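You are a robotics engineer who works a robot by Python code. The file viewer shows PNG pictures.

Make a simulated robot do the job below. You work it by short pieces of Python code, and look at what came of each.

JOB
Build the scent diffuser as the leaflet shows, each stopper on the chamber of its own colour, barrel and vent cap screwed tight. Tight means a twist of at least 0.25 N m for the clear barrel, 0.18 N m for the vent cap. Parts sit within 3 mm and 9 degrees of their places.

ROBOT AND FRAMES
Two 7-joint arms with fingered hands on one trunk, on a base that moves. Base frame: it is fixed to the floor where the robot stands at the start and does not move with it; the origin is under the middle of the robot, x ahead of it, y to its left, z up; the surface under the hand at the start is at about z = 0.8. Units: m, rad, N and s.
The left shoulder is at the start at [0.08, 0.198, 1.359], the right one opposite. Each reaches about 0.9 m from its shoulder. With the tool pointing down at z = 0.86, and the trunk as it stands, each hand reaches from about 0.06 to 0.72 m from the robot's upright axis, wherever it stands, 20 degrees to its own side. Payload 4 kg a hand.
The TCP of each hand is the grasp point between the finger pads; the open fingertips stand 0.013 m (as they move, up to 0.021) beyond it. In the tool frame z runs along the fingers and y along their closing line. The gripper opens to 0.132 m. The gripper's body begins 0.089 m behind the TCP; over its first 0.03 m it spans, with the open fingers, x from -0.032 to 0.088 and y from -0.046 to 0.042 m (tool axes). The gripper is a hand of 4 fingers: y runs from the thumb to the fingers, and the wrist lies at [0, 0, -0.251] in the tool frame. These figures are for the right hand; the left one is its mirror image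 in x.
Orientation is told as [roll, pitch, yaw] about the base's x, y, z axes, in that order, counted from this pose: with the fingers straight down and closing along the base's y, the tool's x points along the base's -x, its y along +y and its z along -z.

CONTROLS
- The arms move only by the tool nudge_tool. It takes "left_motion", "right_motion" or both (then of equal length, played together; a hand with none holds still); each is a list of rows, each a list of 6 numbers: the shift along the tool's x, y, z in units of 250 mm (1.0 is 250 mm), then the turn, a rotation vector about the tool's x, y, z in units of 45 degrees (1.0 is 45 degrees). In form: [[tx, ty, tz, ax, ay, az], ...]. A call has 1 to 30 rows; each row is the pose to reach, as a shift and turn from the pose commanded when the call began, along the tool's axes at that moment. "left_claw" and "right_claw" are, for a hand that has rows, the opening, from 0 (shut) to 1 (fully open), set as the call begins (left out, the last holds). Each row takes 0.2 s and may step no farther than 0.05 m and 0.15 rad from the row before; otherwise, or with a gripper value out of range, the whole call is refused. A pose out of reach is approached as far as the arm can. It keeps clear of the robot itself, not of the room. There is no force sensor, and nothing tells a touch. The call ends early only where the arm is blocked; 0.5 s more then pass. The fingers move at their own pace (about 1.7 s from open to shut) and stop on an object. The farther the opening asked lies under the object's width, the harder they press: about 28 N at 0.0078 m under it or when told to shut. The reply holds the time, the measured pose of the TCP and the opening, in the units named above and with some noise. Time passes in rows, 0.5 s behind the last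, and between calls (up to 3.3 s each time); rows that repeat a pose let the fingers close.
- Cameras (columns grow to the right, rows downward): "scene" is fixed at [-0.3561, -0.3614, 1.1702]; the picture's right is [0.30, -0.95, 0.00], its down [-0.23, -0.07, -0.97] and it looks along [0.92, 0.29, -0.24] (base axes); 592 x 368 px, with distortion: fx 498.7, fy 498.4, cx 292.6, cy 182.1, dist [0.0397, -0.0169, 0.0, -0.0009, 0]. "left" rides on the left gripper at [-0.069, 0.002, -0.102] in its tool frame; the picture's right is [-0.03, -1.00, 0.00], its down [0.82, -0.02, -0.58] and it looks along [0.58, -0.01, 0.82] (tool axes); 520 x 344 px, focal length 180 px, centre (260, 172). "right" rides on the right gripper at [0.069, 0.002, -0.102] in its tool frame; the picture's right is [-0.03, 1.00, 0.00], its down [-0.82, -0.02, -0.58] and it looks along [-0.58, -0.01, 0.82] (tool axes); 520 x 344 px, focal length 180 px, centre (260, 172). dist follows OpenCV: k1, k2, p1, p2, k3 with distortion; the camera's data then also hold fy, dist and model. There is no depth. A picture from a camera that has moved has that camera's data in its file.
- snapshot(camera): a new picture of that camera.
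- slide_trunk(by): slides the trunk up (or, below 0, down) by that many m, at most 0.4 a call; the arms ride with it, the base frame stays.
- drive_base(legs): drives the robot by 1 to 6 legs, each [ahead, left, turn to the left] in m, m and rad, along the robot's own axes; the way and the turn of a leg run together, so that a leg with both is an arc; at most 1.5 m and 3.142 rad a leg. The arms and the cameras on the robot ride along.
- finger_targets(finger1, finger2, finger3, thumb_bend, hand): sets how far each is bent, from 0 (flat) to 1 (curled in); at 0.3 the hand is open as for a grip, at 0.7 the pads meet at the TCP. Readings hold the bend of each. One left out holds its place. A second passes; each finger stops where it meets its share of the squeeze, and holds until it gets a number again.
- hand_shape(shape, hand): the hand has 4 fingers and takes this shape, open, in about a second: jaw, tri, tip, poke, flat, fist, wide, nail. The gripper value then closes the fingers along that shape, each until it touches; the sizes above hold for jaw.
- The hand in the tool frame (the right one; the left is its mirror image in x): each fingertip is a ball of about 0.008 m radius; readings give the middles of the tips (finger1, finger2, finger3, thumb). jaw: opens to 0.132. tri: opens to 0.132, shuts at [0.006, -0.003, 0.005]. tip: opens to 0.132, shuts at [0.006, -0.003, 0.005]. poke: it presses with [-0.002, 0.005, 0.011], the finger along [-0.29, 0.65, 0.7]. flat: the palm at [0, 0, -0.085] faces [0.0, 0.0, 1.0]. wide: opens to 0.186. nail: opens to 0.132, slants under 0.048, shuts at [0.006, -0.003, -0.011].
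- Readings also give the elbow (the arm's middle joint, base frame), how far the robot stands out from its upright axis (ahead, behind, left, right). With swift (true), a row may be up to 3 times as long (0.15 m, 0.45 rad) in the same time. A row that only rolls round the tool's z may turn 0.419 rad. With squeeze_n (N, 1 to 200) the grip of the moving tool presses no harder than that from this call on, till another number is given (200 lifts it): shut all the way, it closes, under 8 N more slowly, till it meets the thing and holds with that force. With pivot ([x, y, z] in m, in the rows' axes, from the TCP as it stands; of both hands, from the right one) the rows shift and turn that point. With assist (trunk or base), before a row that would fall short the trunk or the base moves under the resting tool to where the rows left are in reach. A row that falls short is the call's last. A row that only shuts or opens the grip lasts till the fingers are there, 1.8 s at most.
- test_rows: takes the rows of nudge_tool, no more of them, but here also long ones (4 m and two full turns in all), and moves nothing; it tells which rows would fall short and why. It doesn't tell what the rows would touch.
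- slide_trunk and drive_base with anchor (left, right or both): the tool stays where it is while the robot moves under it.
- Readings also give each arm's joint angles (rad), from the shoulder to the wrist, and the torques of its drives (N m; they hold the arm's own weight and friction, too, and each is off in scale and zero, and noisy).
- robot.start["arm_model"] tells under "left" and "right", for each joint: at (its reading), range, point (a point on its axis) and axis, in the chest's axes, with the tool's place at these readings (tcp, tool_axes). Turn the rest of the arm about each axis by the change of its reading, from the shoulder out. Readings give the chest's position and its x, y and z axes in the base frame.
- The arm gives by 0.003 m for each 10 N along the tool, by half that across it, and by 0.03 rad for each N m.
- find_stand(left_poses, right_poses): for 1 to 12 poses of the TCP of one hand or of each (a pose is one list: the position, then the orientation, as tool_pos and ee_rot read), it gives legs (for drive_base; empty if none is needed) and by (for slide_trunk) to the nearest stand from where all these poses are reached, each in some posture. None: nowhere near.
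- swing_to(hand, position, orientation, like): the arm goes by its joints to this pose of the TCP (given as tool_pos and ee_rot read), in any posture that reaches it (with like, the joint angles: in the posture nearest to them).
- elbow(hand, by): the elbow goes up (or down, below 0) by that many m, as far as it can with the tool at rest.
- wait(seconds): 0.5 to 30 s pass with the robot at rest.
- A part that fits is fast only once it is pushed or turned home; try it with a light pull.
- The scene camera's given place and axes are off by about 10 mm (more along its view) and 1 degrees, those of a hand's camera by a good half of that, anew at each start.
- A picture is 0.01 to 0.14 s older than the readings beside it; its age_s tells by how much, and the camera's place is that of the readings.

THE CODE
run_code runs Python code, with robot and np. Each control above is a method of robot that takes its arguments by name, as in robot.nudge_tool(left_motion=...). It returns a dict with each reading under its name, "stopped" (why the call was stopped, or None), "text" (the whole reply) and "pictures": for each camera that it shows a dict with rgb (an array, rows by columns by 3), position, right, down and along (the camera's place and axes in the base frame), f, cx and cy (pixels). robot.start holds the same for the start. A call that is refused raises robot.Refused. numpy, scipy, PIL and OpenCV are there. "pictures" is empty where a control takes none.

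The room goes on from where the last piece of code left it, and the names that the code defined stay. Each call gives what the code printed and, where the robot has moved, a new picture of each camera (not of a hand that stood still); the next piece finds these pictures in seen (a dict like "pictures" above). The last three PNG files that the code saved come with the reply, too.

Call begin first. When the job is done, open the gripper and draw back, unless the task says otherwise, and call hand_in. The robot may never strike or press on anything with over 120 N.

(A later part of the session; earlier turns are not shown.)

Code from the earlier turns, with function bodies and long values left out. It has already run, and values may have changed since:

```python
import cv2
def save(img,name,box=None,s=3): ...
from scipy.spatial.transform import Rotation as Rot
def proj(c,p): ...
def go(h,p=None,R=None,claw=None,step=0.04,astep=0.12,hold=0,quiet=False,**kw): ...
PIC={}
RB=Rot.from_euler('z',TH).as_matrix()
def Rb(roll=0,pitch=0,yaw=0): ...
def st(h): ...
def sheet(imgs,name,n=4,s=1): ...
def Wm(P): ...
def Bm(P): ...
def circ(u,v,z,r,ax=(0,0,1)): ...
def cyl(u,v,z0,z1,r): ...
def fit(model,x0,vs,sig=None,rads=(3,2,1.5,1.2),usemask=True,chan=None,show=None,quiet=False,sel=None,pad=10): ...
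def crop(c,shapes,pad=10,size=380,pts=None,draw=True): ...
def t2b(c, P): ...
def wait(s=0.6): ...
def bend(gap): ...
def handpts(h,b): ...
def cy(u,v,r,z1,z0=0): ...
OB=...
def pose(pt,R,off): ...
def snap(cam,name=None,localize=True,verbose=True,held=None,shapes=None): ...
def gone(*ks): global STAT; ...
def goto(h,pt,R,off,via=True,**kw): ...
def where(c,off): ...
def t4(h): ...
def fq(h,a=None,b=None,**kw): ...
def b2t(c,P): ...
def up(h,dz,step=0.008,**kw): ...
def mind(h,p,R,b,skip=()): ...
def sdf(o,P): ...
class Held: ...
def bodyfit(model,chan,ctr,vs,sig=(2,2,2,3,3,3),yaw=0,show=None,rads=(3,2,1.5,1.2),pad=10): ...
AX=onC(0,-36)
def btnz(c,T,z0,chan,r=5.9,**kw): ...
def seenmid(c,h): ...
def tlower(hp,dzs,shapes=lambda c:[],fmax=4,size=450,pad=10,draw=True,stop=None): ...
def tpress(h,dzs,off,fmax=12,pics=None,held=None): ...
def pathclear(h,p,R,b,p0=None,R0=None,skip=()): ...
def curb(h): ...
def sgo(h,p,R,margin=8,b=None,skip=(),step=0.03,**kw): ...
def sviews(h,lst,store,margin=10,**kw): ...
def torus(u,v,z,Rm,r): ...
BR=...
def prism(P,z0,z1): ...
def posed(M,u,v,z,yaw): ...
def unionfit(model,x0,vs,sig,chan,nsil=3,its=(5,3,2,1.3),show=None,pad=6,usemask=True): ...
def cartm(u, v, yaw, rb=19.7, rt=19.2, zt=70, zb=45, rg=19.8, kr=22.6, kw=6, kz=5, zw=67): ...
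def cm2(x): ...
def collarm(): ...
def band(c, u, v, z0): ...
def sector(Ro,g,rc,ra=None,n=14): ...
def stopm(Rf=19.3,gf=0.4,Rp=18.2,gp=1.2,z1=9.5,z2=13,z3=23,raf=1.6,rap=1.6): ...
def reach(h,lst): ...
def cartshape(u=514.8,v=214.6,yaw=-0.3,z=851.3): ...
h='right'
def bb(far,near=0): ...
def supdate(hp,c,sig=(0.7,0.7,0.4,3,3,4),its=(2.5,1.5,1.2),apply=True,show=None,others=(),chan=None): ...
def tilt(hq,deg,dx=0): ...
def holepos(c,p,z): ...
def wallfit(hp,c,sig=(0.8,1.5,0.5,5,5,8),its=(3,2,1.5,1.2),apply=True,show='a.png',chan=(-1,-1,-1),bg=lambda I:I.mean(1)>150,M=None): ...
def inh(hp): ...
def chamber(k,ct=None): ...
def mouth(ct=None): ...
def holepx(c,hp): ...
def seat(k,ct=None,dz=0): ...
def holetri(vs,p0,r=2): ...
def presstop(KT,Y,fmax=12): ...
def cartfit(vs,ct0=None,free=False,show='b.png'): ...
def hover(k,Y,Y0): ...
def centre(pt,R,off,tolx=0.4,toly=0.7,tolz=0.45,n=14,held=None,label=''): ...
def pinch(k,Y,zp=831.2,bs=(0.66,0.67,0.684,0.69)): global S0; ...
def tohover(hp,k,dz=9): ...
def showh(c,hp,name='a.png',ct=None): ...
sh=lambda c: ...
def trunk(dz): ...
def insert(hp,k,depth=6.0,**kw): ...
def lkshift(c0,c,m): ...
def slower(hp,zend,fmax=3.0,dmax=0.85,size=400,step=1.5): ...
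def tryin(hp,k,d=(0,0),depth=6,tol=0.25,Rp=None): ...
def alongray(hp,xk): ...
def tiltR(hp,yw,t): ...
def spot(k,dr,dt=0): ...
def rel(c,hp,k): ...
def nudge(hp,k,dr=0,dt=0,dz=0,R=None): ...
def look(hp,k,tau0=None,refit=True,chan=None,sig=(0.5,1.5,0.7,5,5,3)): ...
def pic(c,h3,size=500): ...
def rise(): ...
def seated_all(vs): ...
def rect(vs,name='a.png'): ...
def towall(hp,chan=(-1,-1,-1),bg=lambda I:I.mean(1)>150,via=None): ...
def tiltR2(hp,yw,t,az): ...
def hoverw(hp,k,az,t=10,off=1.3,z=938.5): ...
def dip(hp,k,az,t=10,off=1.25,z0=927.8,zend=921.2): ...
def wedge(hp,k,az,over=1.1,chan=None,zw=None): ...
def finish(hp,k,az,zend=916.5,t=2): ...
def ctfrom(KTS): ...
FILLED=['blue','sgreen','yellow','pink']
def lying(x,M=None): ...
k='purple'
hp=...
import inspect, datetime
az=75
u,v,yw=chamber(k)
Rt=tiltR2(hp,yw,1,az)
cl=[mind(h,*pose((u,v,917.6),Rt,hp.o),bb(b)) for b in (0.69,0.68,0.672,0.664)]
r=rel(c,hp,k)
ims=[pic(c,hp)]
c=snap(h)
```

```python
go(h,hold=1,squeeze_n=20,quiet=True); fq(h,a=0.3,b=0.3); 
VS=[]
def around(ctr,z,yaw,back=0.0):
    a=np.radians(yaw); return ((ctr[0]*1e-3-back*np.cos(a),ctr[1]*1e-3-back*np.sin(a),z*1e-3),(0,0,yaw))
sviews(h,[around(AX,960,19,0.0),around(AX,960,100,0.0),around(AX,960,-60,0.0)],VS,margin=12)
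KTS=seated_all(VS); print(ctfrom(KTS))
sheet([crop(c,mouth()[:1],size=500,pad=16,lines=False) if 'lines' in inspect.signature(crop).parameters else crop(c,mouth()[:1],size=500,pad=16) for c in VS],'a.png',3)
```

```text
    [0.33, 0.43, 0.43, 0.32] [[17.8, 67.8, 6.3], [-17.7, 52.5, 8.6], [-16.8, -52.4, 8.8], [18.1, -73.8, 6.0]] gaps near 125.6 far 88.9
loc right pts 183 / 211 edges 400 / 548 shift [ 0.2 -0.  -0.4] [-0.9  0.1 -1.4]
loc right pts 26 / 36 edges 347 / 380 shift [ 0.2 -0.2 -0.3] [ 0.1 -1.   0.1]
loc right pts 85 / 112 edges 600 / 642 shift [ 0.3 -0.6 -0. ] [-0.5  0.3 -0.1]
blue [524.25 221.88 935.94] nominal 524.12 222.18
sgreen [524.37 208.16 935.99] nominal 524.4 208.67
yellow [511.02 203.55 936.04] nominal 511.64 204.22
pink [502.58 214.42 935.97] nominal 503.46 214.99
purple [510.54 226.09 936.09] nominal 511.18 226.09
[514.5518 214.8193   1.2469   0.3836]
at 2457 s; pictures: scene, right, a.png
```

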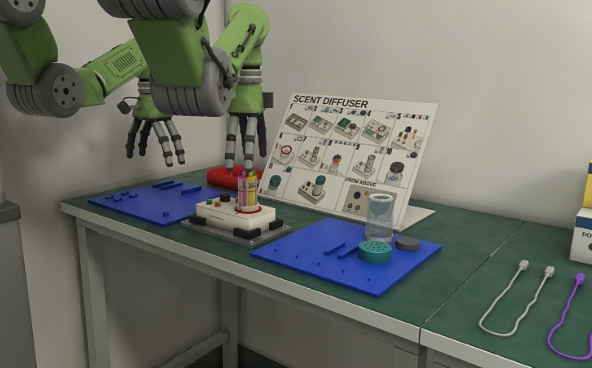

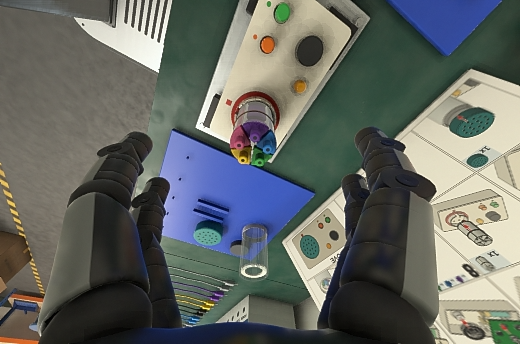

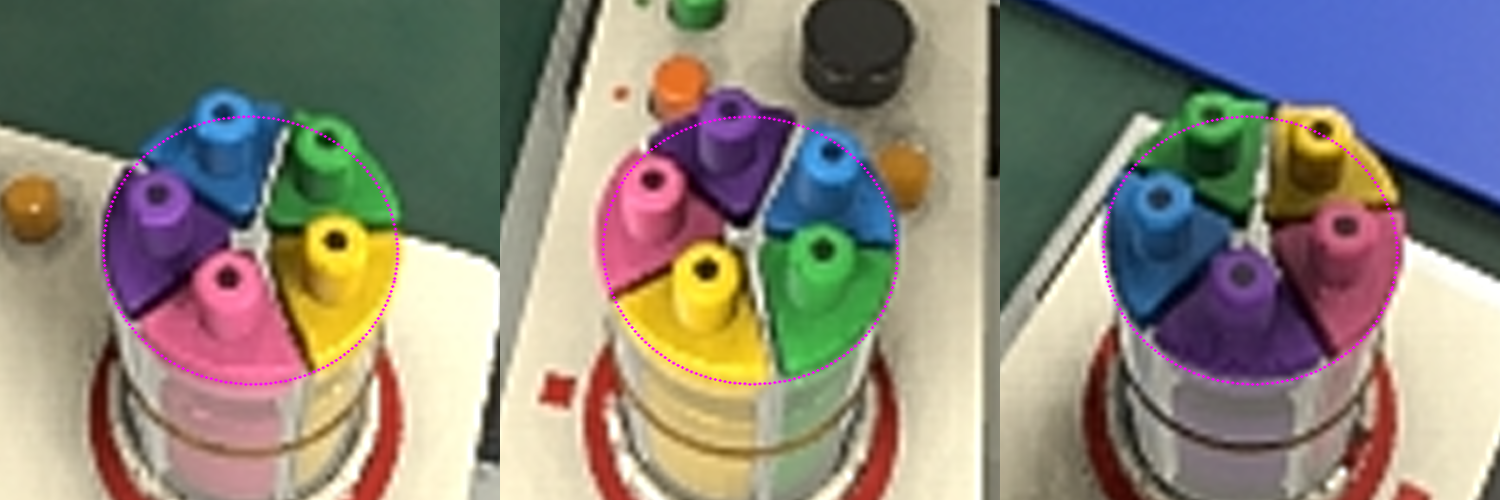

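```python
CT=ctfrom(KTS)[:3]
print({k_:o for k_,o in OB.items()})
fq(h,a=0.3,b=0.3)
VB=[]
sviews(h,[around(BR,945,-60,0.0),around(BR,925,0,0.0),around(BR,925,75,0.0),around(BR,925,150,0.0)],VB,margin=12)
sheet([crop(c,[cyl(BR[0],BR[1],808,903,27)],size=750,pad=10,draw=False) for c in VB],'a.png',2)
```

```text
{'mat': ('b', array([ 380, -400,    0]), array([900, 720, 808])), 'wall': ('b', array([  0, 724,   0]), array([1000,  900, 2000])), 'floor': ('b', array([471, 173,   0]), array([559, 329, 815])), 'wN': ('b', array([471.3, 173.3,   0. ]), array([474. , 329.3, 846. ])), 'wF': ('b', array([556.5, 173.3,   0. ]), array([559.3, 329.3, 846. ])), 'wR': ('b', array([471.3, 173.3,   0. ]), array([559.3, 176. , 846. ])), 'wL': ('b', array([471.3, 326.5,   0. ]), array([559.3, 329.3, 846. ])), 'fixN': ('b', array([460, 161,   0]), array([471, 341, 828])), 'fixF': ('b', array([559, 161,   0]), array([570, 341, 828])), 'fixR': ('b', array([460, 161,   0]), array([570, 173, 828])), 'fixL': ('b', array([460, 329,   0]), array([570, 341, 828])), 'rail1': ('b', array([596, 517,   0]), array([662, 527, 821])), 'rail2': ('b', array([596, 420,   0]), array([662, 430, 821])), 'barrel': ('c', np.float64(640.6504509521914), np.float64(-28.285463961370937), 27.5, 0, 904), 'cap': ('c', np.float64(548.9915580749268), np.float64(-68.32792541879914), 30.5, 0, 831), 'pad': ('c', np.float64(634.2993803040067), np.float64(-94.18033986321439), 23, 0, 822), 'bin': ('b', array([736.1491, 429.9048,   0.    ]), array([844.9674, 580.7705, 840.6261])), 'cov': ('b', array([470.8, 172.5,   0. ]), array([559.5, 329. , 850. ])), 'collar': ('c', np.float64(515.3384946979311), np.float64(214.70049347909264), 23, 0, 863.5), 'greenb': ('c', np.float64(492.50221945042813), np.float64(307.7145469911453), 6, 0,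 859), 'orangeb': ('c', np.float64(492.6610434245857), np.float64(281.71503209287783), 6, 0, 859), 'ledb': ('c', np.float64(540.7517770680167), np.float64(267.00852545001453), 6, 0, 862), 'knobb': ('c', np.float64(528.5748511437944), np.float64(295.63468100231705), 12, 0, 865), 'railA': ('b', array([499,   1,   0]), array([563,   9, 821])), 'railB': ('b', array([499, -28,   0]), array([563, -19, 821])), 'ringc': ('c', np.float64(515.0699101180644), np.float64(214.85067167932195), 28.6, 0, 853.6), 'cart': ('c', 514.8, 214.6, 20, 0, 921.5), 'bluein': ('c', np.float64(524.2450586130028), np.float64(221.87536249715967), 4, 0, 935.5), 'sgreenin': ('c', np.float64(524.3713203521219), np.float64(208.1648534892096), 4, 0, 935.5), 'yellowin': ('c', np.float64(511.0227758200878), np.float64(203.54518777727623), 4, 0, 935.5), 'pinkin': ('c', np.float64(502.5784134740323), np.float64(214.42249436079183), 4, 0, 935.5), 'pin0': ('c', 457, 80, 3, 0, 816), 'pin1': ('c', 457, 40, 3, 0, 816), 'pin2': ('c', 457, 0, 3, 0, 816), 'pin3': ('c', 457, -40, 3, 0, 816), 'pin4': ('c', 457, -80, 3, 0, 816), 'purplein': ('c', np.float64(510.541437707241), np.float64(226.08852587389342), 4, 0, 935.5)}
    [0.3, 0.3, 0.3, 0.31] [[18.5, 74.0, 5.1], [-17.8, 73.5, 4.5], [-18.4, -74.0, 5.5], [18.2, -74.0, 4.7]] gaps near 132.0 far 131.5
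loc right pts 57 / 71 edges 94 / 108 shift [-0.4  0.2 -0.4] [ 0.4 -0.3 -0.2]
loc right pts 74 / 95 edges 98 / 106 shift [ 0.3  0.2 -0.3] [ 0.4 -0.2  0.3]
loc right pts 156 / 191 edges 88 / 100 shift [ 0.9  0.9 -0.1] [-0.2  0.6 -0.1]
loc right pts 68 / 89 edges 104 / 112 shift [-0.   0.6  0.3] [-0.4  0.3  0.7]
at 2471 s; pictures: scene, right, a.png
```

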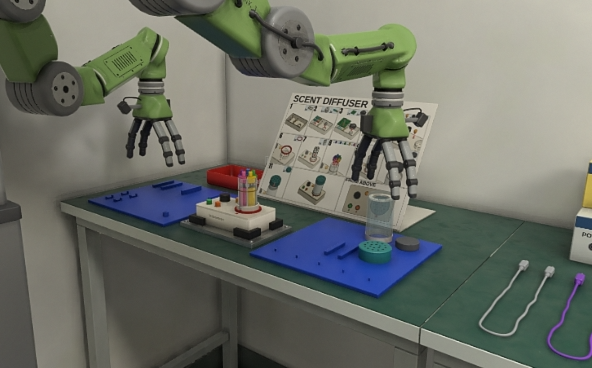

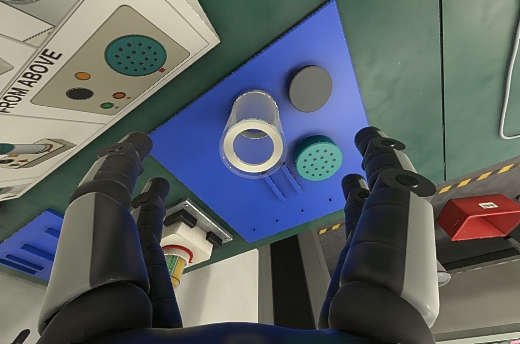

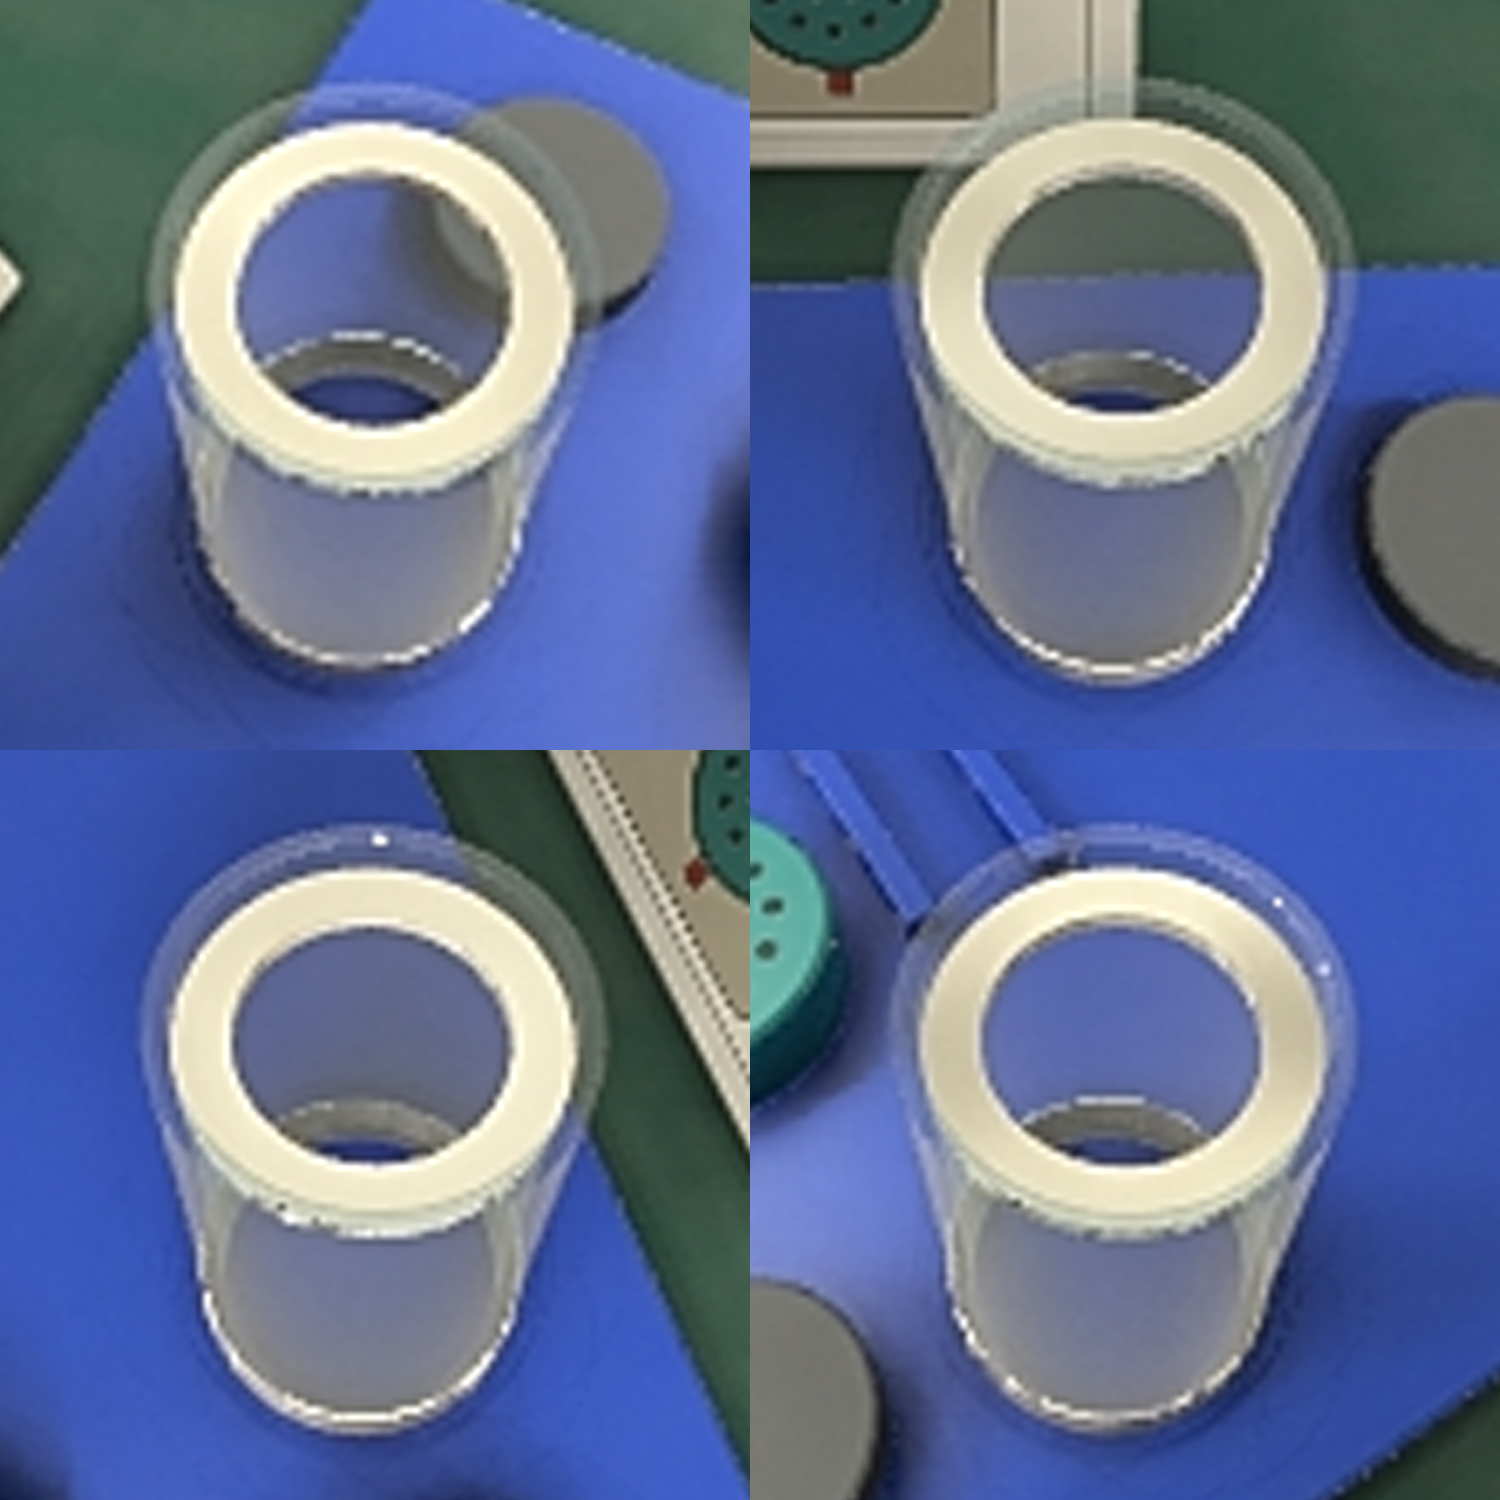

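```python
xl=fit(lambda x:[circ(x[0],x[1],x[2],x[3]),circ(x[0],x[1],x[2],x[4])],[BR[0],BR[1],896.3,24,16.8],VB,chan=[(1,1,0),(-1,-1,0)],sig=(2,2,2,2,2))
BR=xl[:2].copy()
# upper rim: only the far half is clean
def selfar(c,k_,q):
    ce=proj(c,Wm(np.array([BR[0],BR[1],900.]))); return q[:,1]>ce[1]-4
xt=fit(lambda x:[circ(BR[0],BR[1],x[0],x[1])],[903,27],VB,chan=(1,1,0),sig=(3,3),sel=selfar,rads=(1.5,1.2,1))
sheet([crop(c,[circ(*BR,xt[0],xt[1]),circ(*BR,xl[2],xl[3]),circ(*BR,808,xt[1]),circ(*BR,818,23)],size=750,pad=10) for c in VB],'a.png',2)
c=PIC['wall']; im=c['rgb'][::-1,::-1]; save(np.ascontiguousarray(im),'b.png',box=(90,180,380,344),s=5)
```

```text
fit [640.55 -28.29 896.13  24.13  16.75] n 712 med 0.17
fit [902.12  26.71] n 253 med 0.16
at 2471 s; pictures: a.png, b.png
```

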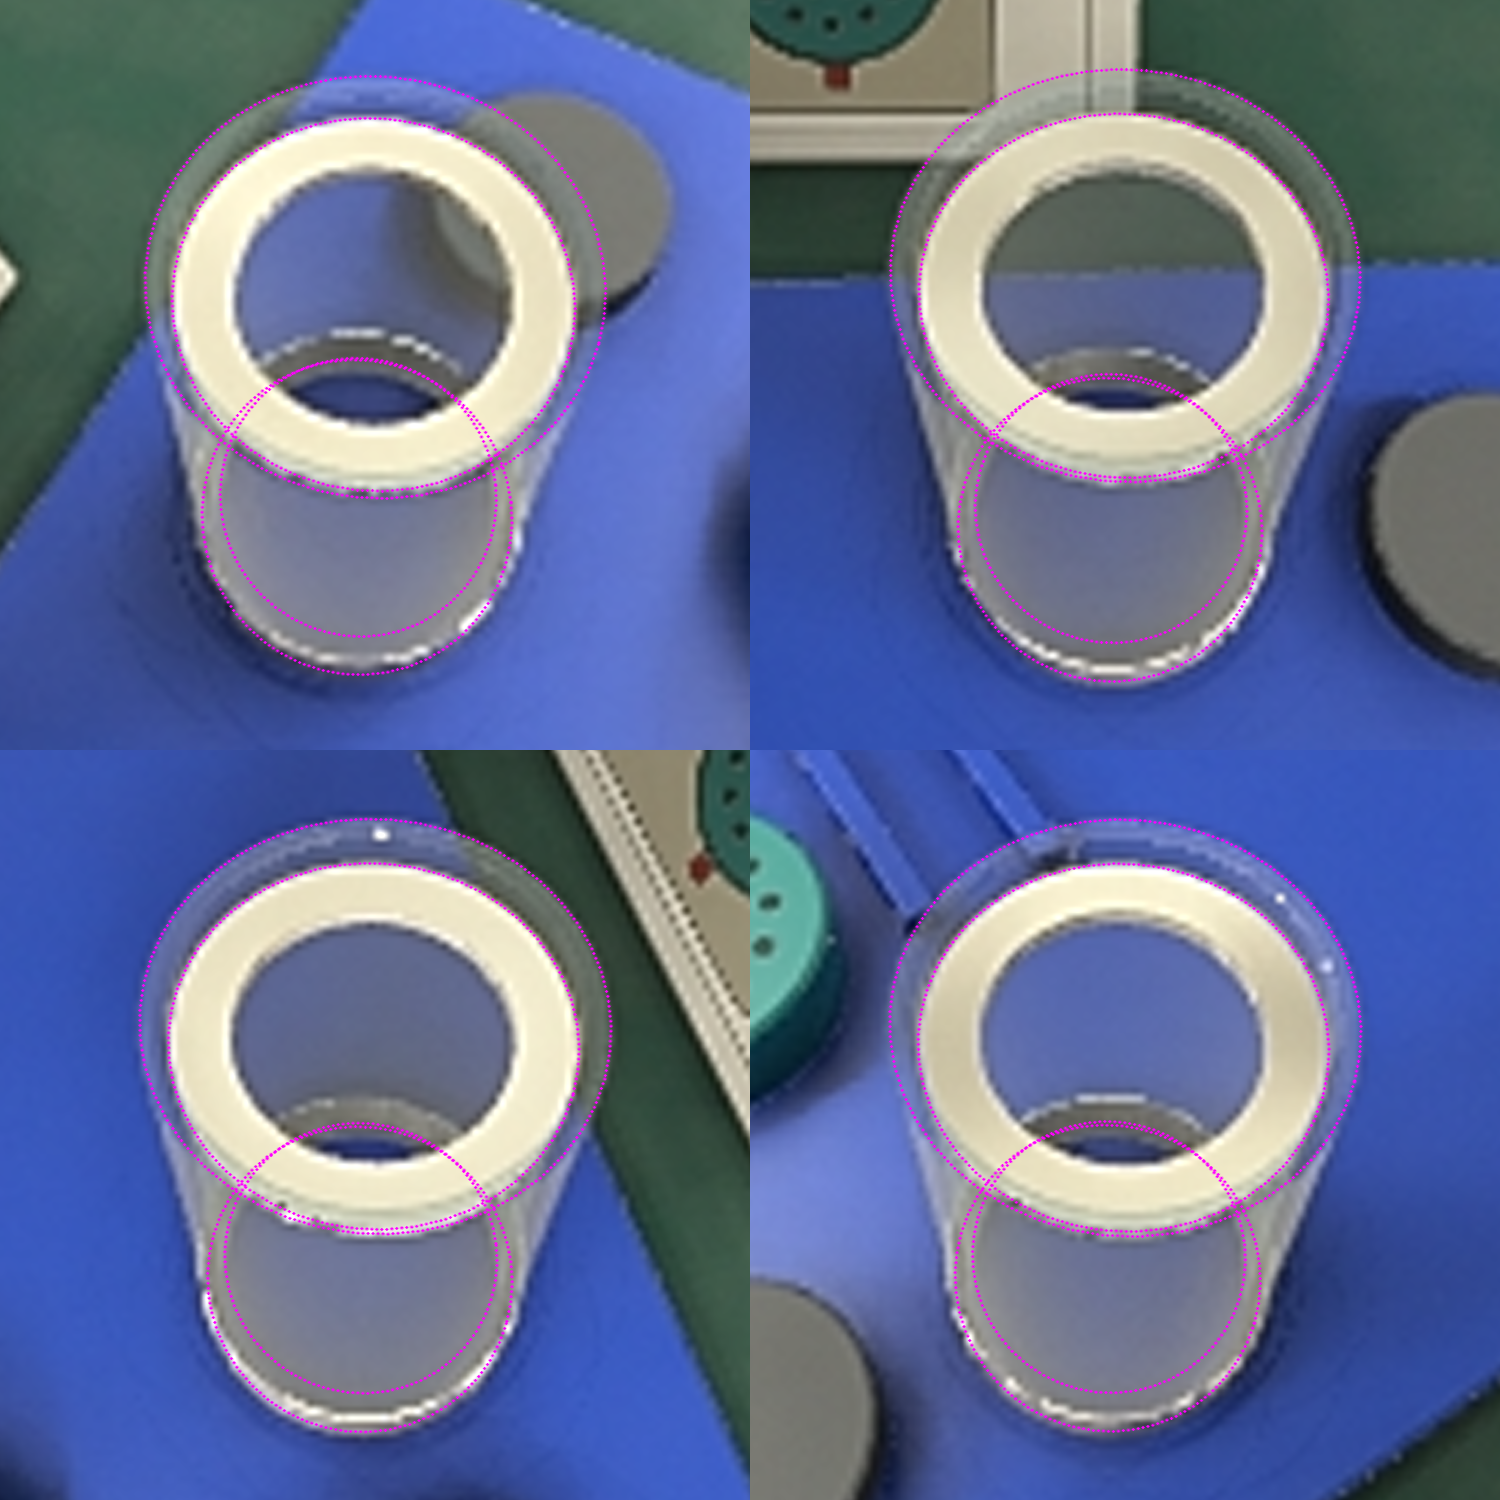

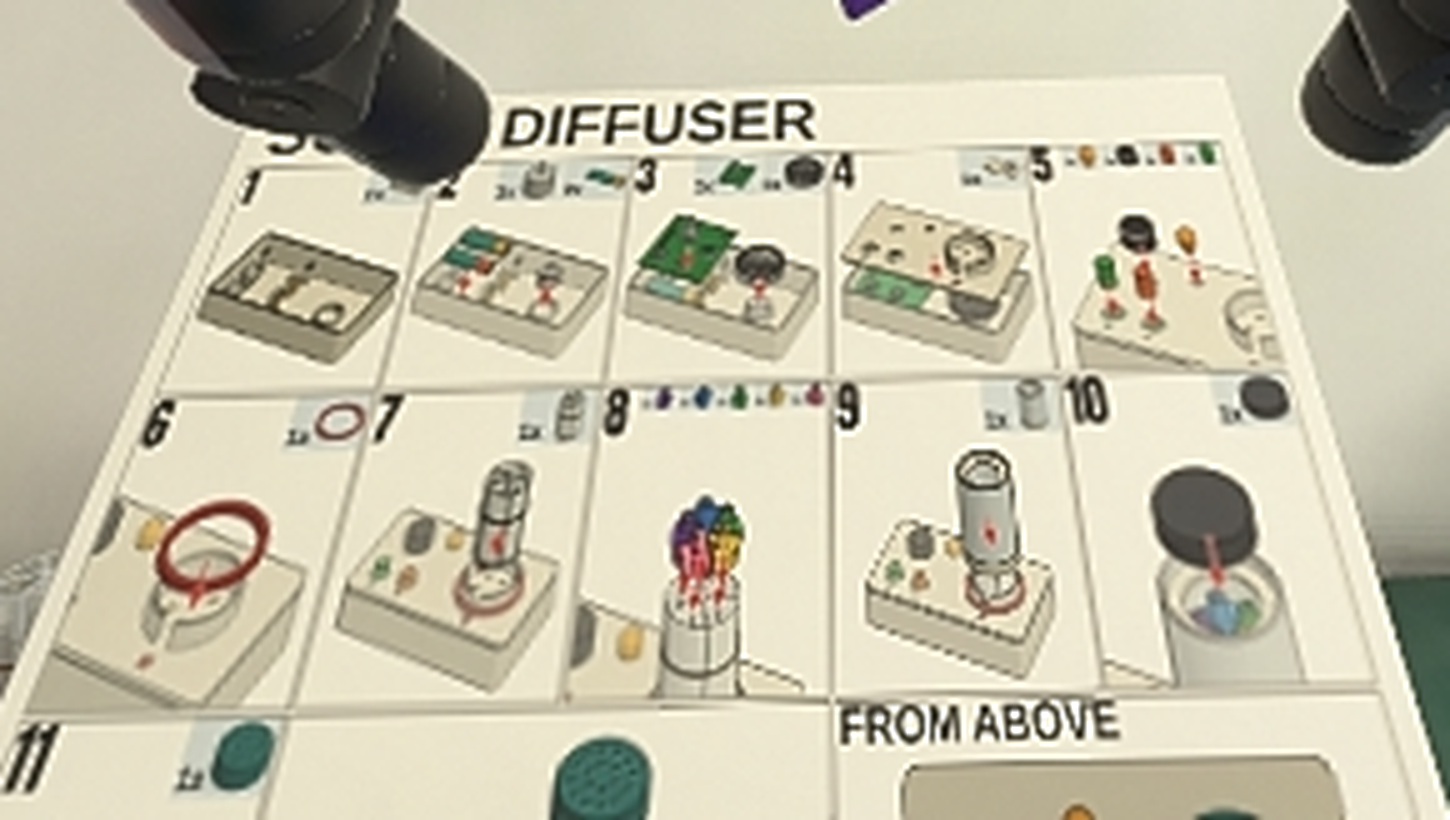

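```python
OB['barrel']=cy(*BR,26.8,902.2)
O4=np.array([0,0.84,0.])
for zt in (870,858,850,840):
    p,R=pose((*BR,zt),Rb(0,0,20),O4)
    for g in (44,73):
        b=[bend(g)]*4; P,Rr,N=handpts(h,b); Q=Bm(p+(P*1e-3)@R.T); d=sdf(OB['barrel'],Q)-Rr
        print(zt,g,{s:round(min(dd for dd,n in zip(d,N) if n.endswith(s)),1) for s in ('p','m','1d','body')},mind(h,p,R,b,skip=('barrel',)))
for yw in (20,90,150):
    print(yw,reach(h,[pose((*BR,1000),Rb(0,0,yw),O4),pose((*AX[:2],1000),Rb(0,0,yw),O4),pose((*AX[:2],900),Rb(0,0,yw),O4)])[:150])
```

```text
870 44 {'p': np.float64(20.0), 'm': np.float64(8.4), '1d': np.float64(-0.6), 'body': np.float64(55.8)} (33.6, 'pad', 'thnail')
870 73 {'p': np.float64(26.9), 'm': np.float64(20.6), '1d': np.float64(12.4), 'body': np.float64(55.8)} (33.5, 'pad', 'thnail')
858 44 {'p': np.float64(15.0), 'm': np.float64(8.4), '1d': np.float64(-0.6), 'body': np.float64(43.8)} (21.8, 'pad', 'thnail')
858 73 {'p': np.float64(20.7), 'm': np.float64(20.6), '1d': np.float64(12.4), 'body': np.float64(43.8)} (21.5, 'pad', 'thnail')
850 44 {'p': np.float64(11.8), 'm': np.float64(8.4), '1d': np.float64(-0.6), 'body': np.float64(35.8)} (14.1, 'pad', 'thnail')
850 73 {'p': np.float64(16.4), 'm': np.float64(20.6), '1d': np.float64(12.4), 'body': np.float64(35.8)} (13.5, 'pad', 'thnail')
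840 44 {'p': np.float64(7.7), 'm': np.float64(8.4), '1d': np.float64(-0.6), 'body': np.float64(25.8)} (5.4, 'pad', 'thnail')
840 73 {'p': np.float64(11.4), 'm': np.float64(20.6), '1d': np.float64(12.4), 'body': np.float64(25.8)} (3.5, 'pad', 'thnail')
20 every row is in reach
right fingertips at the last pose, as now bent (base frame): [[0.538, 0.108, 0.896], [0.574, 0.109, 0.896], [0.576, -0.039, 0.89
90 every row is in reach
right fingertips at the last pose, as now bent (base frame): [[0.482, 0.042, 0.896], [0.494, 0.076, 0.896], [0.633, 0.028, 0.896
150 every row is in reach
right fingertips at the last pose, as now bent (base frame): [[0.513, -0.026, 0.896], [0.49, 0.001, 0.896], [0.602, 0.098, 0.896
at 2471 s; pictures: scene
```

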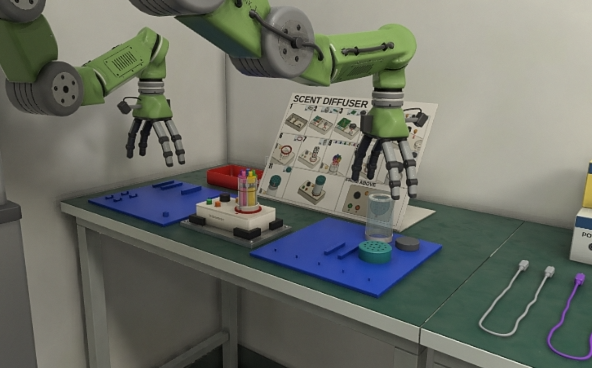

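```python
RG=Rb(0,0,20)
sgo(h,*pose((*BR,935),RG,O4),margin=12,step=0.02)
go(h,claw=0.58,hold=6,squeeze_n=20,quiet=True); t4(h)
c=centre((*BR,925),RG,O4,tolx=0.7,toly=0.7,tolz=1.5,n=4)
print(pathclear(h,*pose((*BR,858),RG,O4),curb(h)))
goto(h,(*BR,858),RG,O4,step=0.012)
c=centre((*BR,858),RG,O4,tolx=0.4,toly=0.5,tolz=1.0,n=8); st(h)
BM=[cyl(0,0,0,94.3,26.7),circ(0,0,88.3,24.13),circ(0,0,88.3,16.75)]
save(crop(c,[P+[*BR,807.8] for P in BM],size=800,pad=40),'a.png',s=1); PIC['b_pre']=c
```

```text
[0.47, 0.47, 0.47, 0.47] [[18.4, 46.8, 4.9], [-18.8, 45.8, 4.4], [-18.3, -46.1, 5.8], [18.0, -46.4, 6.7]] gaps near 77.2 far 75.9
  e(tool) [ 0.95 -0.7   0.02];  e(tool) [-0.15  0.23 -0.32];
(13.9, 'barrel', 'f1d')
  e(tool) [ 0.48  1.26 -1.22];  e(tool) [ 0.06 -0.19 -0.38];
right uvz [ 0.64   -0.0288  0.8579] rpy [ 0.3  0.  19.9] w 0.0767 err mm [-0.8  0.5 -0.5] deg [ 0.3  0.1 -0.1] q [0.1  0.34 0.29 0.91 2.55 1.87 0.52]
at 2483 s; pictures: scene, right, a.png
```

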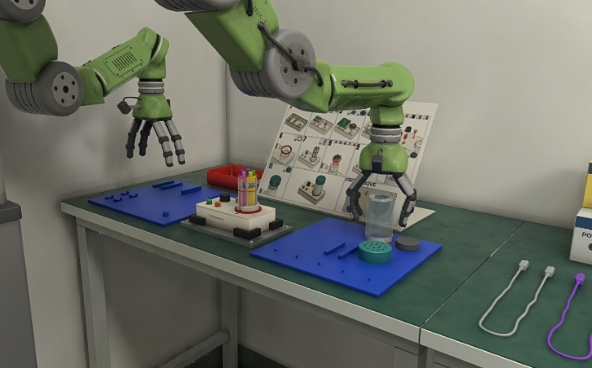

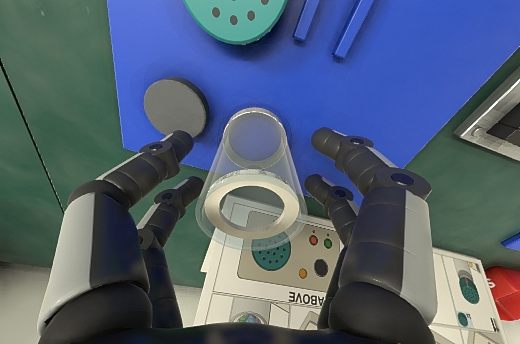

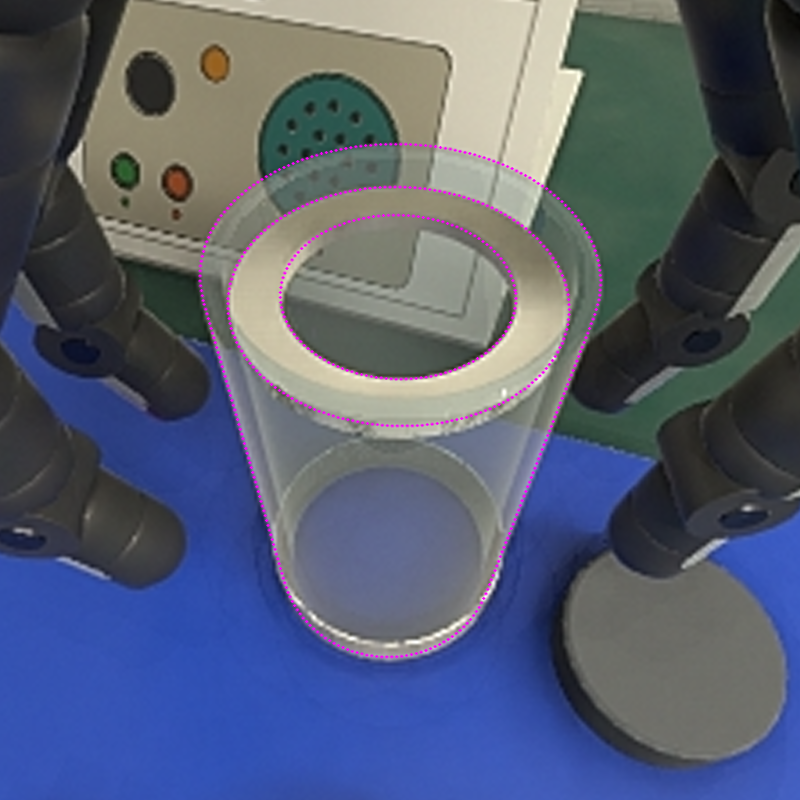

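```python
gone('ledge','barrel')
go(h,claw=0.25,hold=8,squeeze_n=12,quiet=True); wait(0.6); t4(h); st(h)
c=snap(h,held=[b2t(PIC['b_pre'],BM[0]+[*BR,807.8])]); PIC['b_grip']=c
BCH=[(1,1,0),(1,1,0),(-1,-1,0)]
xb=bodyfit(BM,BCH,(*BR,807.8),[c],sig=(1,1,0.2,1,1,0.01),rads=(2,1.5,1.2))
save(crop(c,[P+[*BR,807.8] for P in BM],size=800,pad=40),'a.png',s=1)
```

```text
[0.59, 0.59, 0.59, 0.58] [[18.2, 25.2, 5.3], [-17.9, 26.3, 5.6], [-17.6, -27.1, 4.6], [19.0, -26.7, 5.2]] gaps near 35.9 far 37.4
right uvz [ 0.64   -0.0288  0.8577] rpy [ 0.3  0.  19.9] w 0.039 err mm [-0.8  0.5 -0.7] deg [ 0.3  0.1 -0.1] q [0.1  0.34 0.29 0.91 2.55 1.87 0.52]
loc right pts 14 / 29 edges 45 / 48 shift [ 0.5 -0.8 -0.3] [-0.6 -0.9  0.1]
fit [639.7  -29.96 808.18  -0.16   0.52   0.  ] n 287 med 0.27
at 2487 s; pictures: scene, right, a.png
```

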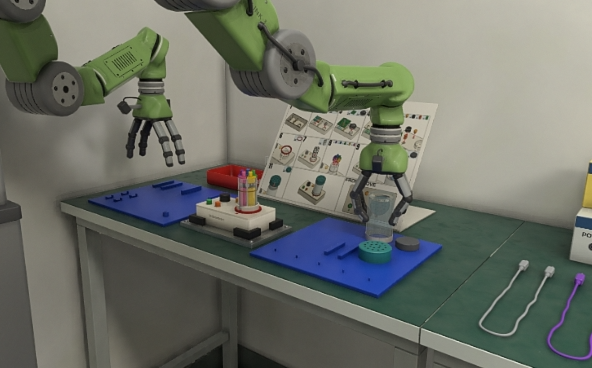

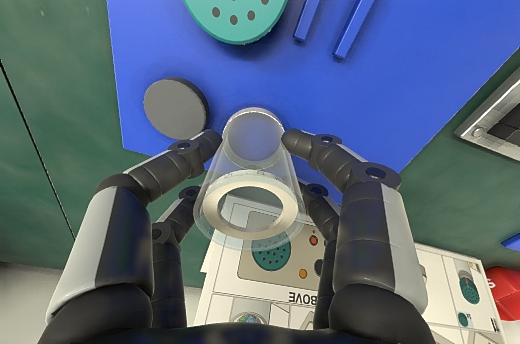

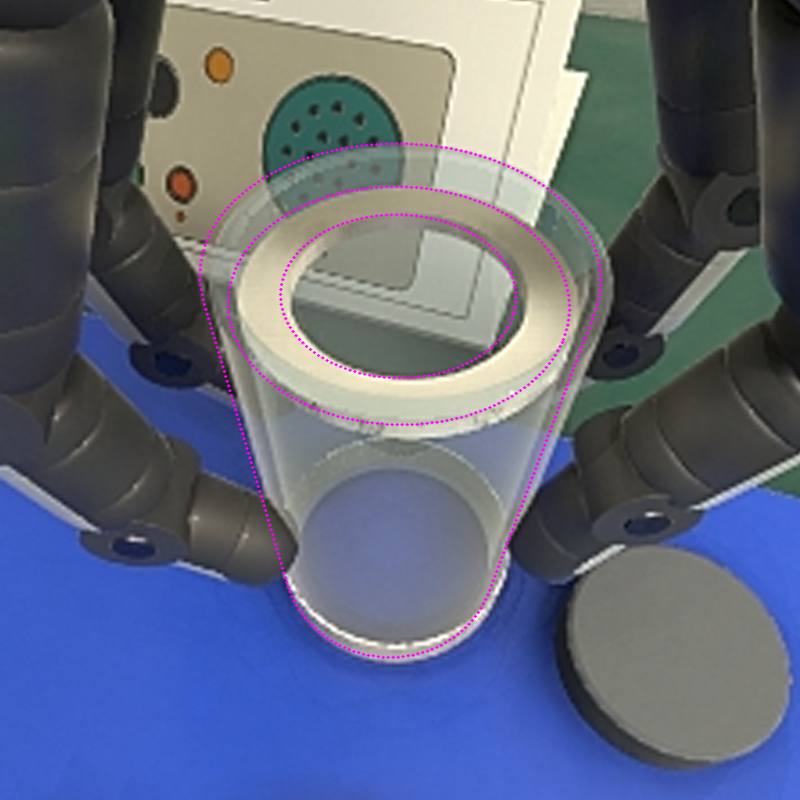

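```python
up(h,4,step=0.002); up(h,16,step=0.005); wait(0.6); t4(h)
hb=Held(h,BM,BCH,PIC['b_grip'],xb[:3]); print(hb.o)
c=snap(h,held=hb.mask()); PIC['b_lift']=c
ims=[]
for cc in (PIC['b_pre'],PIC['b_grip'],c):
    ims.append(np.ascontiguousarray(cv2.resize(cc['rgb'][100:180,215:295][::-1,::-1],None,fx=6.5,fy=6.5,interpolation=cv2.INTER_CUBIC)))
sheet(ims,'a.png',3)
```

```text
[0.59, 0.59, 0.59, 0.58] [[18.2, 25.2, 5.3], [-17.9, 26.3, 5.6], [-17.6, -27.1, 4.6], [19.0, -26.7, 5.2]] gaps near 35.9 far 37.4
[ 1.1327  0.0101 49.8173]
loc right pts 37 / 55 edges 53 / 60 shift [-0.6 -0.6 -0.4] [-0.3 -0.2 -0.5]
at 2489 s; pictures: scene, right, a.png
```

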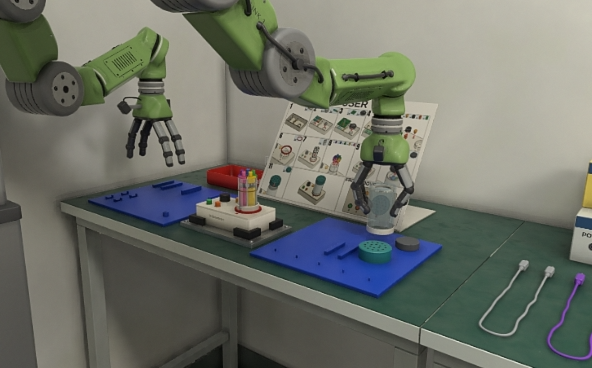

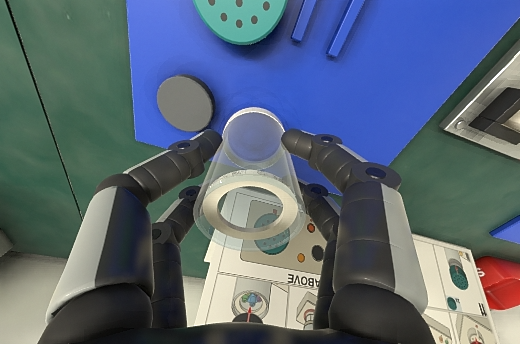

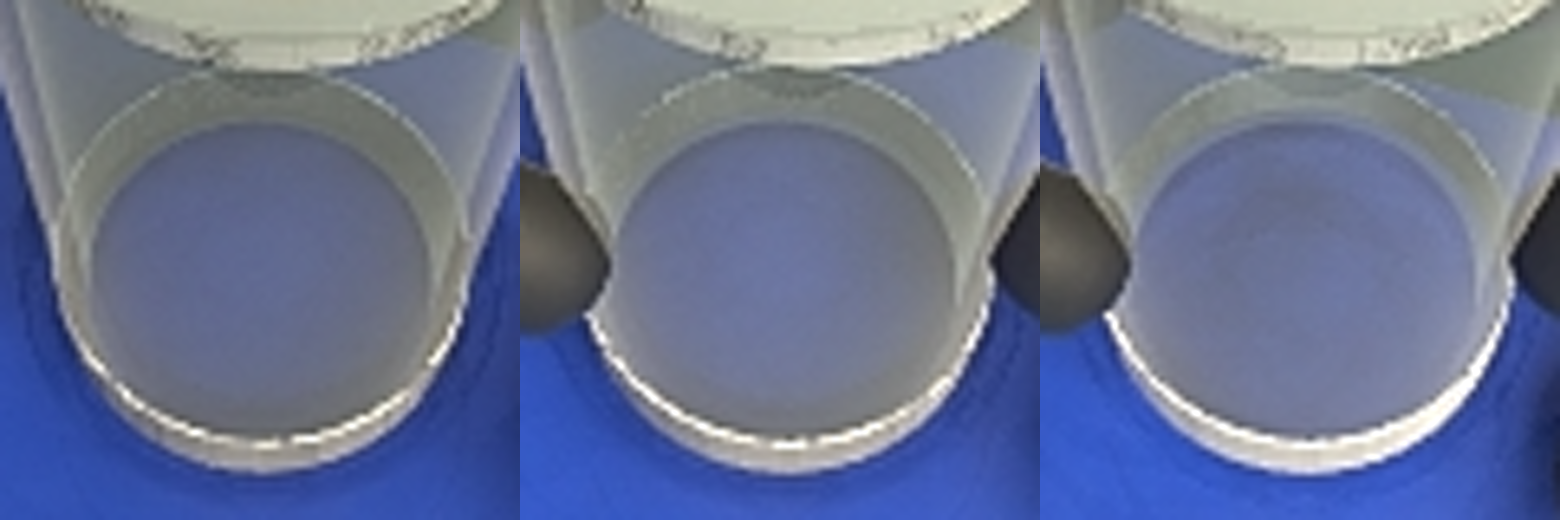

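```python
def nearside(ctrfun,frac=0.25):
    def sel(c,k_,q):
        ce,rp=ctrfun(c,k_); return q[:,1]<ce[1]-frac*rp
    return sel
VV=VB+[PIC['b_pre']]
def cf(c,k_):
    ce=proj(c,Wm(np.array([BR[0],BR[1],807.8]))); return ce,27*180/np.linalg.norm(Bm(c['position'])-[BR[0],BR[1],807.8])
xr=fit(lambda x:[circ(BR[0],BR[1],807.8,x[0])],[27.3],VV,chan=(1,1,0),sig=(2,),sel=nearside(cf,0.35),rads=(1.2,1,0.8))
xi=fit(lambda x:[circ(BR[0],BR[1],807.8,x[0])],[24],VV[-1:],chan=(-1,-1,2),sig=(2,),sel=lambda c,k_,q:q[:,1]>cf(c,0)[0][1]+8,rads=(1.5,1,0.8))
RF=float(xr[0])
BM=[cyl(0,0,0,94.3,26.7),circ(0,0,88.3,24.13),circ(0,0,88.3,16.75),circ(0,0,0,RF)]
def bfit(hb,c,sig=(1.5,1.5,0.6,1.5,1.5),show=None,upd=True):
    ce=proj(c,Wm(where(c,hb.o))); cl=proj(c,Wm(t2b(c,[hb.o+hb.R@[0,0,88.3]])[0]))
    def sel(c,k_,q):
        if k_==0: return (q[:,1]>cl[1]+2)|((q[:,1]>ce[1]+22)&(q[:,1]<cl[1]-5))
        if k_==1: return q[:,1]>cl[1]-8
        if k_==2: return q[:,1]<cl[1]+4
        return q[:,1]<ce[1]-9
    x=fit(lambda x:[t2b(c,P) for P in hb.pts(np.r_[x,0])],np.zeros(5),[c],sig=sig,chan=[(1,1,0),(1,1,0),(-1,-1,0),(1,1,0)],sel=sel,rads=(2,1.5,1.1),show=show,pad=14)
    if upd:
        hb.o=hb.o+hb.R@x[:3]; hb.R=hb.R@Rot.from_rotvec(np.radians(np.r_[x[3:],0])).as_matrix()
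    print('foot(tool)',np.round(hb.o,2),'ledge(tool)',np.round(hb.o+hb.R@[0,0,88.3],2),'axis tilt deg',np.round(np.degrees((hb.R@[0,0,1])[:2]),2)); return x
h0=Held(h,BM,None,PIC['b_pre'],np.r_[BR,807.8]); print(h0.o,h0.o+h0.R@[0,0,88.3]); bfit(h0,PIC['b_pre'])
hb=Held(h,BM,None,PIC['b_grip'],np.r_[xb[:2],807.9]); bfit(hb,PIC['b_grip']); bfit(hb,PIC['b_lift']); bfit(hb,PIC['b_lift'],show='a.png')
```

```text
fit [27.41] n 145 med 0.21
fit [24.65] n 41 med 0.1
[-0.0797  0.8526 50.5783] [ -0.0494   1.168  -37.7211]
fit [-0.02 -0.4   0.02 -0.22 -0.05] n 294 med 0.19
foot(tool) [ 0.08  0.48 50.56] ledge(tool) [  0.07   1.15 -37.74] axis tilt deg [-0.01  0.43]
fit [0.75 0.31 0.13 0.05 0.05] n 229 med 0.18
foot(tool) [ 0.32  0.05 49.97] ledge(tool) [  0.25   0.36 -38.33] axis tilt deg [-0.04  0.2 ]
fit [-0.06 -0.02  0.06  0.02  0.  ] n 221 med 0.17
foot(tool) [ 0.38  0.05 49.91] ledge(tool) [  0.32   0.33 -38.39] axis tilt deg [-0.04  0.18]
fit [-0.  0.  0.  0. -0.] n 221 med 0.17
foot(tool) [ 0.38  0.05 49.91] ledge(tool) [  0.32   0.33 -38.39] axis tilt deg [-0.04  0.18]
at 2489 s; pictures: a.png
```

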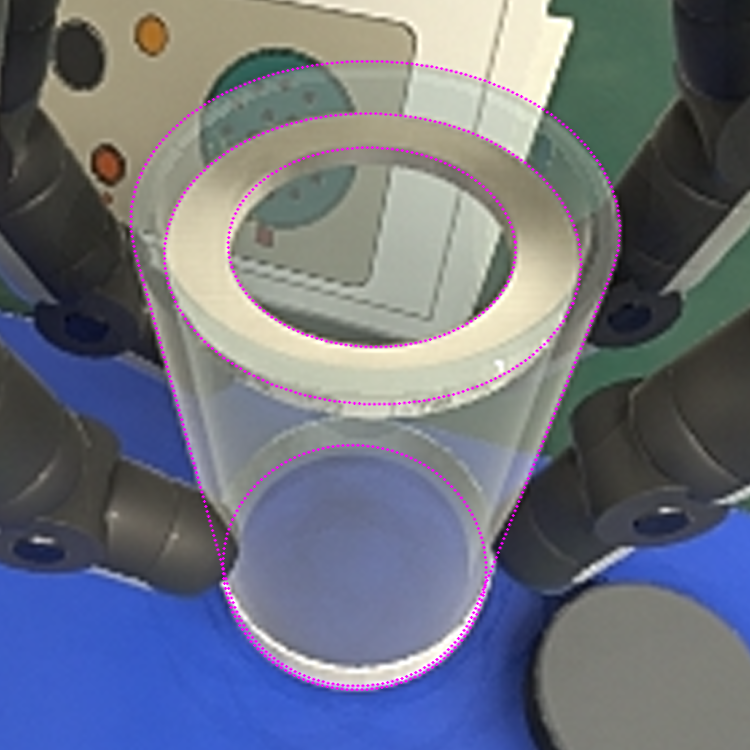

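```python
def Rbar(hb,yaw):
    # tool rotation that puts the held part's axis upright, at about this tool yaw
    R=Rb(0,0,yaw); a=R@hb.R@[0,0,1]; zb=RB@[0,0,1.]; ax=np.cross(a,zb); return Rot.from_rotvec(ax).as_matrix()@R
R20=Rbar(hb,20)
print(reach(h,[pose((*BR,952),R20,hb.o),pose((*AX[:2],952),R20,hb.o),pose((*AX[:2],860),R20,hb.o)])[:60])
goto(h,(*BR,900),R20,hb.o,step=0.015)
goto(h,(600,20,953),R20,hb.o,step=0.02); st(h)
goto(h,(*AX[:2],953),R20,hb.o,step=0.02); wait(0.6); st(h); t4(h)
c=snap(h,held=hb.mask()); bfit(hb,c); hb.state(c)
def colsh(): return [circ(AX[0],AX[1],863.4,22.8),circ(AX[0],AX[1],853.6,28.5),circ(CT[0],CT[1],924,19.6)]
save(crop(c,[t2b(c,hb.pts()[3])]+colsh(),size=800,pad=14),'a.png',s=1)
```

```text
every row is in reach
right fingertips at the last pose, as 
right uvz [0.6013 0.0189 1.002 ] rpy [ 0.1 -0.1 20. ] w 0.0381 err mm [ 0.9 -1.  -0.9] deg [-0.1 -0.1  0. ] q [0.   0.02 0.81 1.14 2.11 2.57 0.18]
right uvz [0.5168 0.2162 1.0024] rpy [ 0.3  0.1 20.1] w 0.0381 err mm [ 1.3  1.4 -0.5] deg [0.1 0.1 0.1] q [-0.49 -0.11  0.83  1.29  2.02  2.67  0.58]
    [0.59, 0.59, 0.59, 0.58] [[18.2, 25.2, 5.3], [-17.9, 26.3, 5.6], [-18.2, -26.1, 5.0], [19.2, -26.0, 5.2]] gaps near 35.2 far 36.4
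loc right pts 145 / 155 edges 117 / 129 shift [ 0.2 -0.1 -0.1] [-0.4  0.1 -0.7]
fit [ 0.03  0.24  0.24  0.12 -0.17] n 161 med 0.17
foot(tool) [ 0.27  0.26 49.68] ledge(tool) [  0.51   0.46 -38.62] axis tilt deg [0.16 0.13]
part at [516.53 216.36 952.83] rot [ 0.14 -0.12  0.05]
at 2496 s; pictures: scene, right, a.png
```

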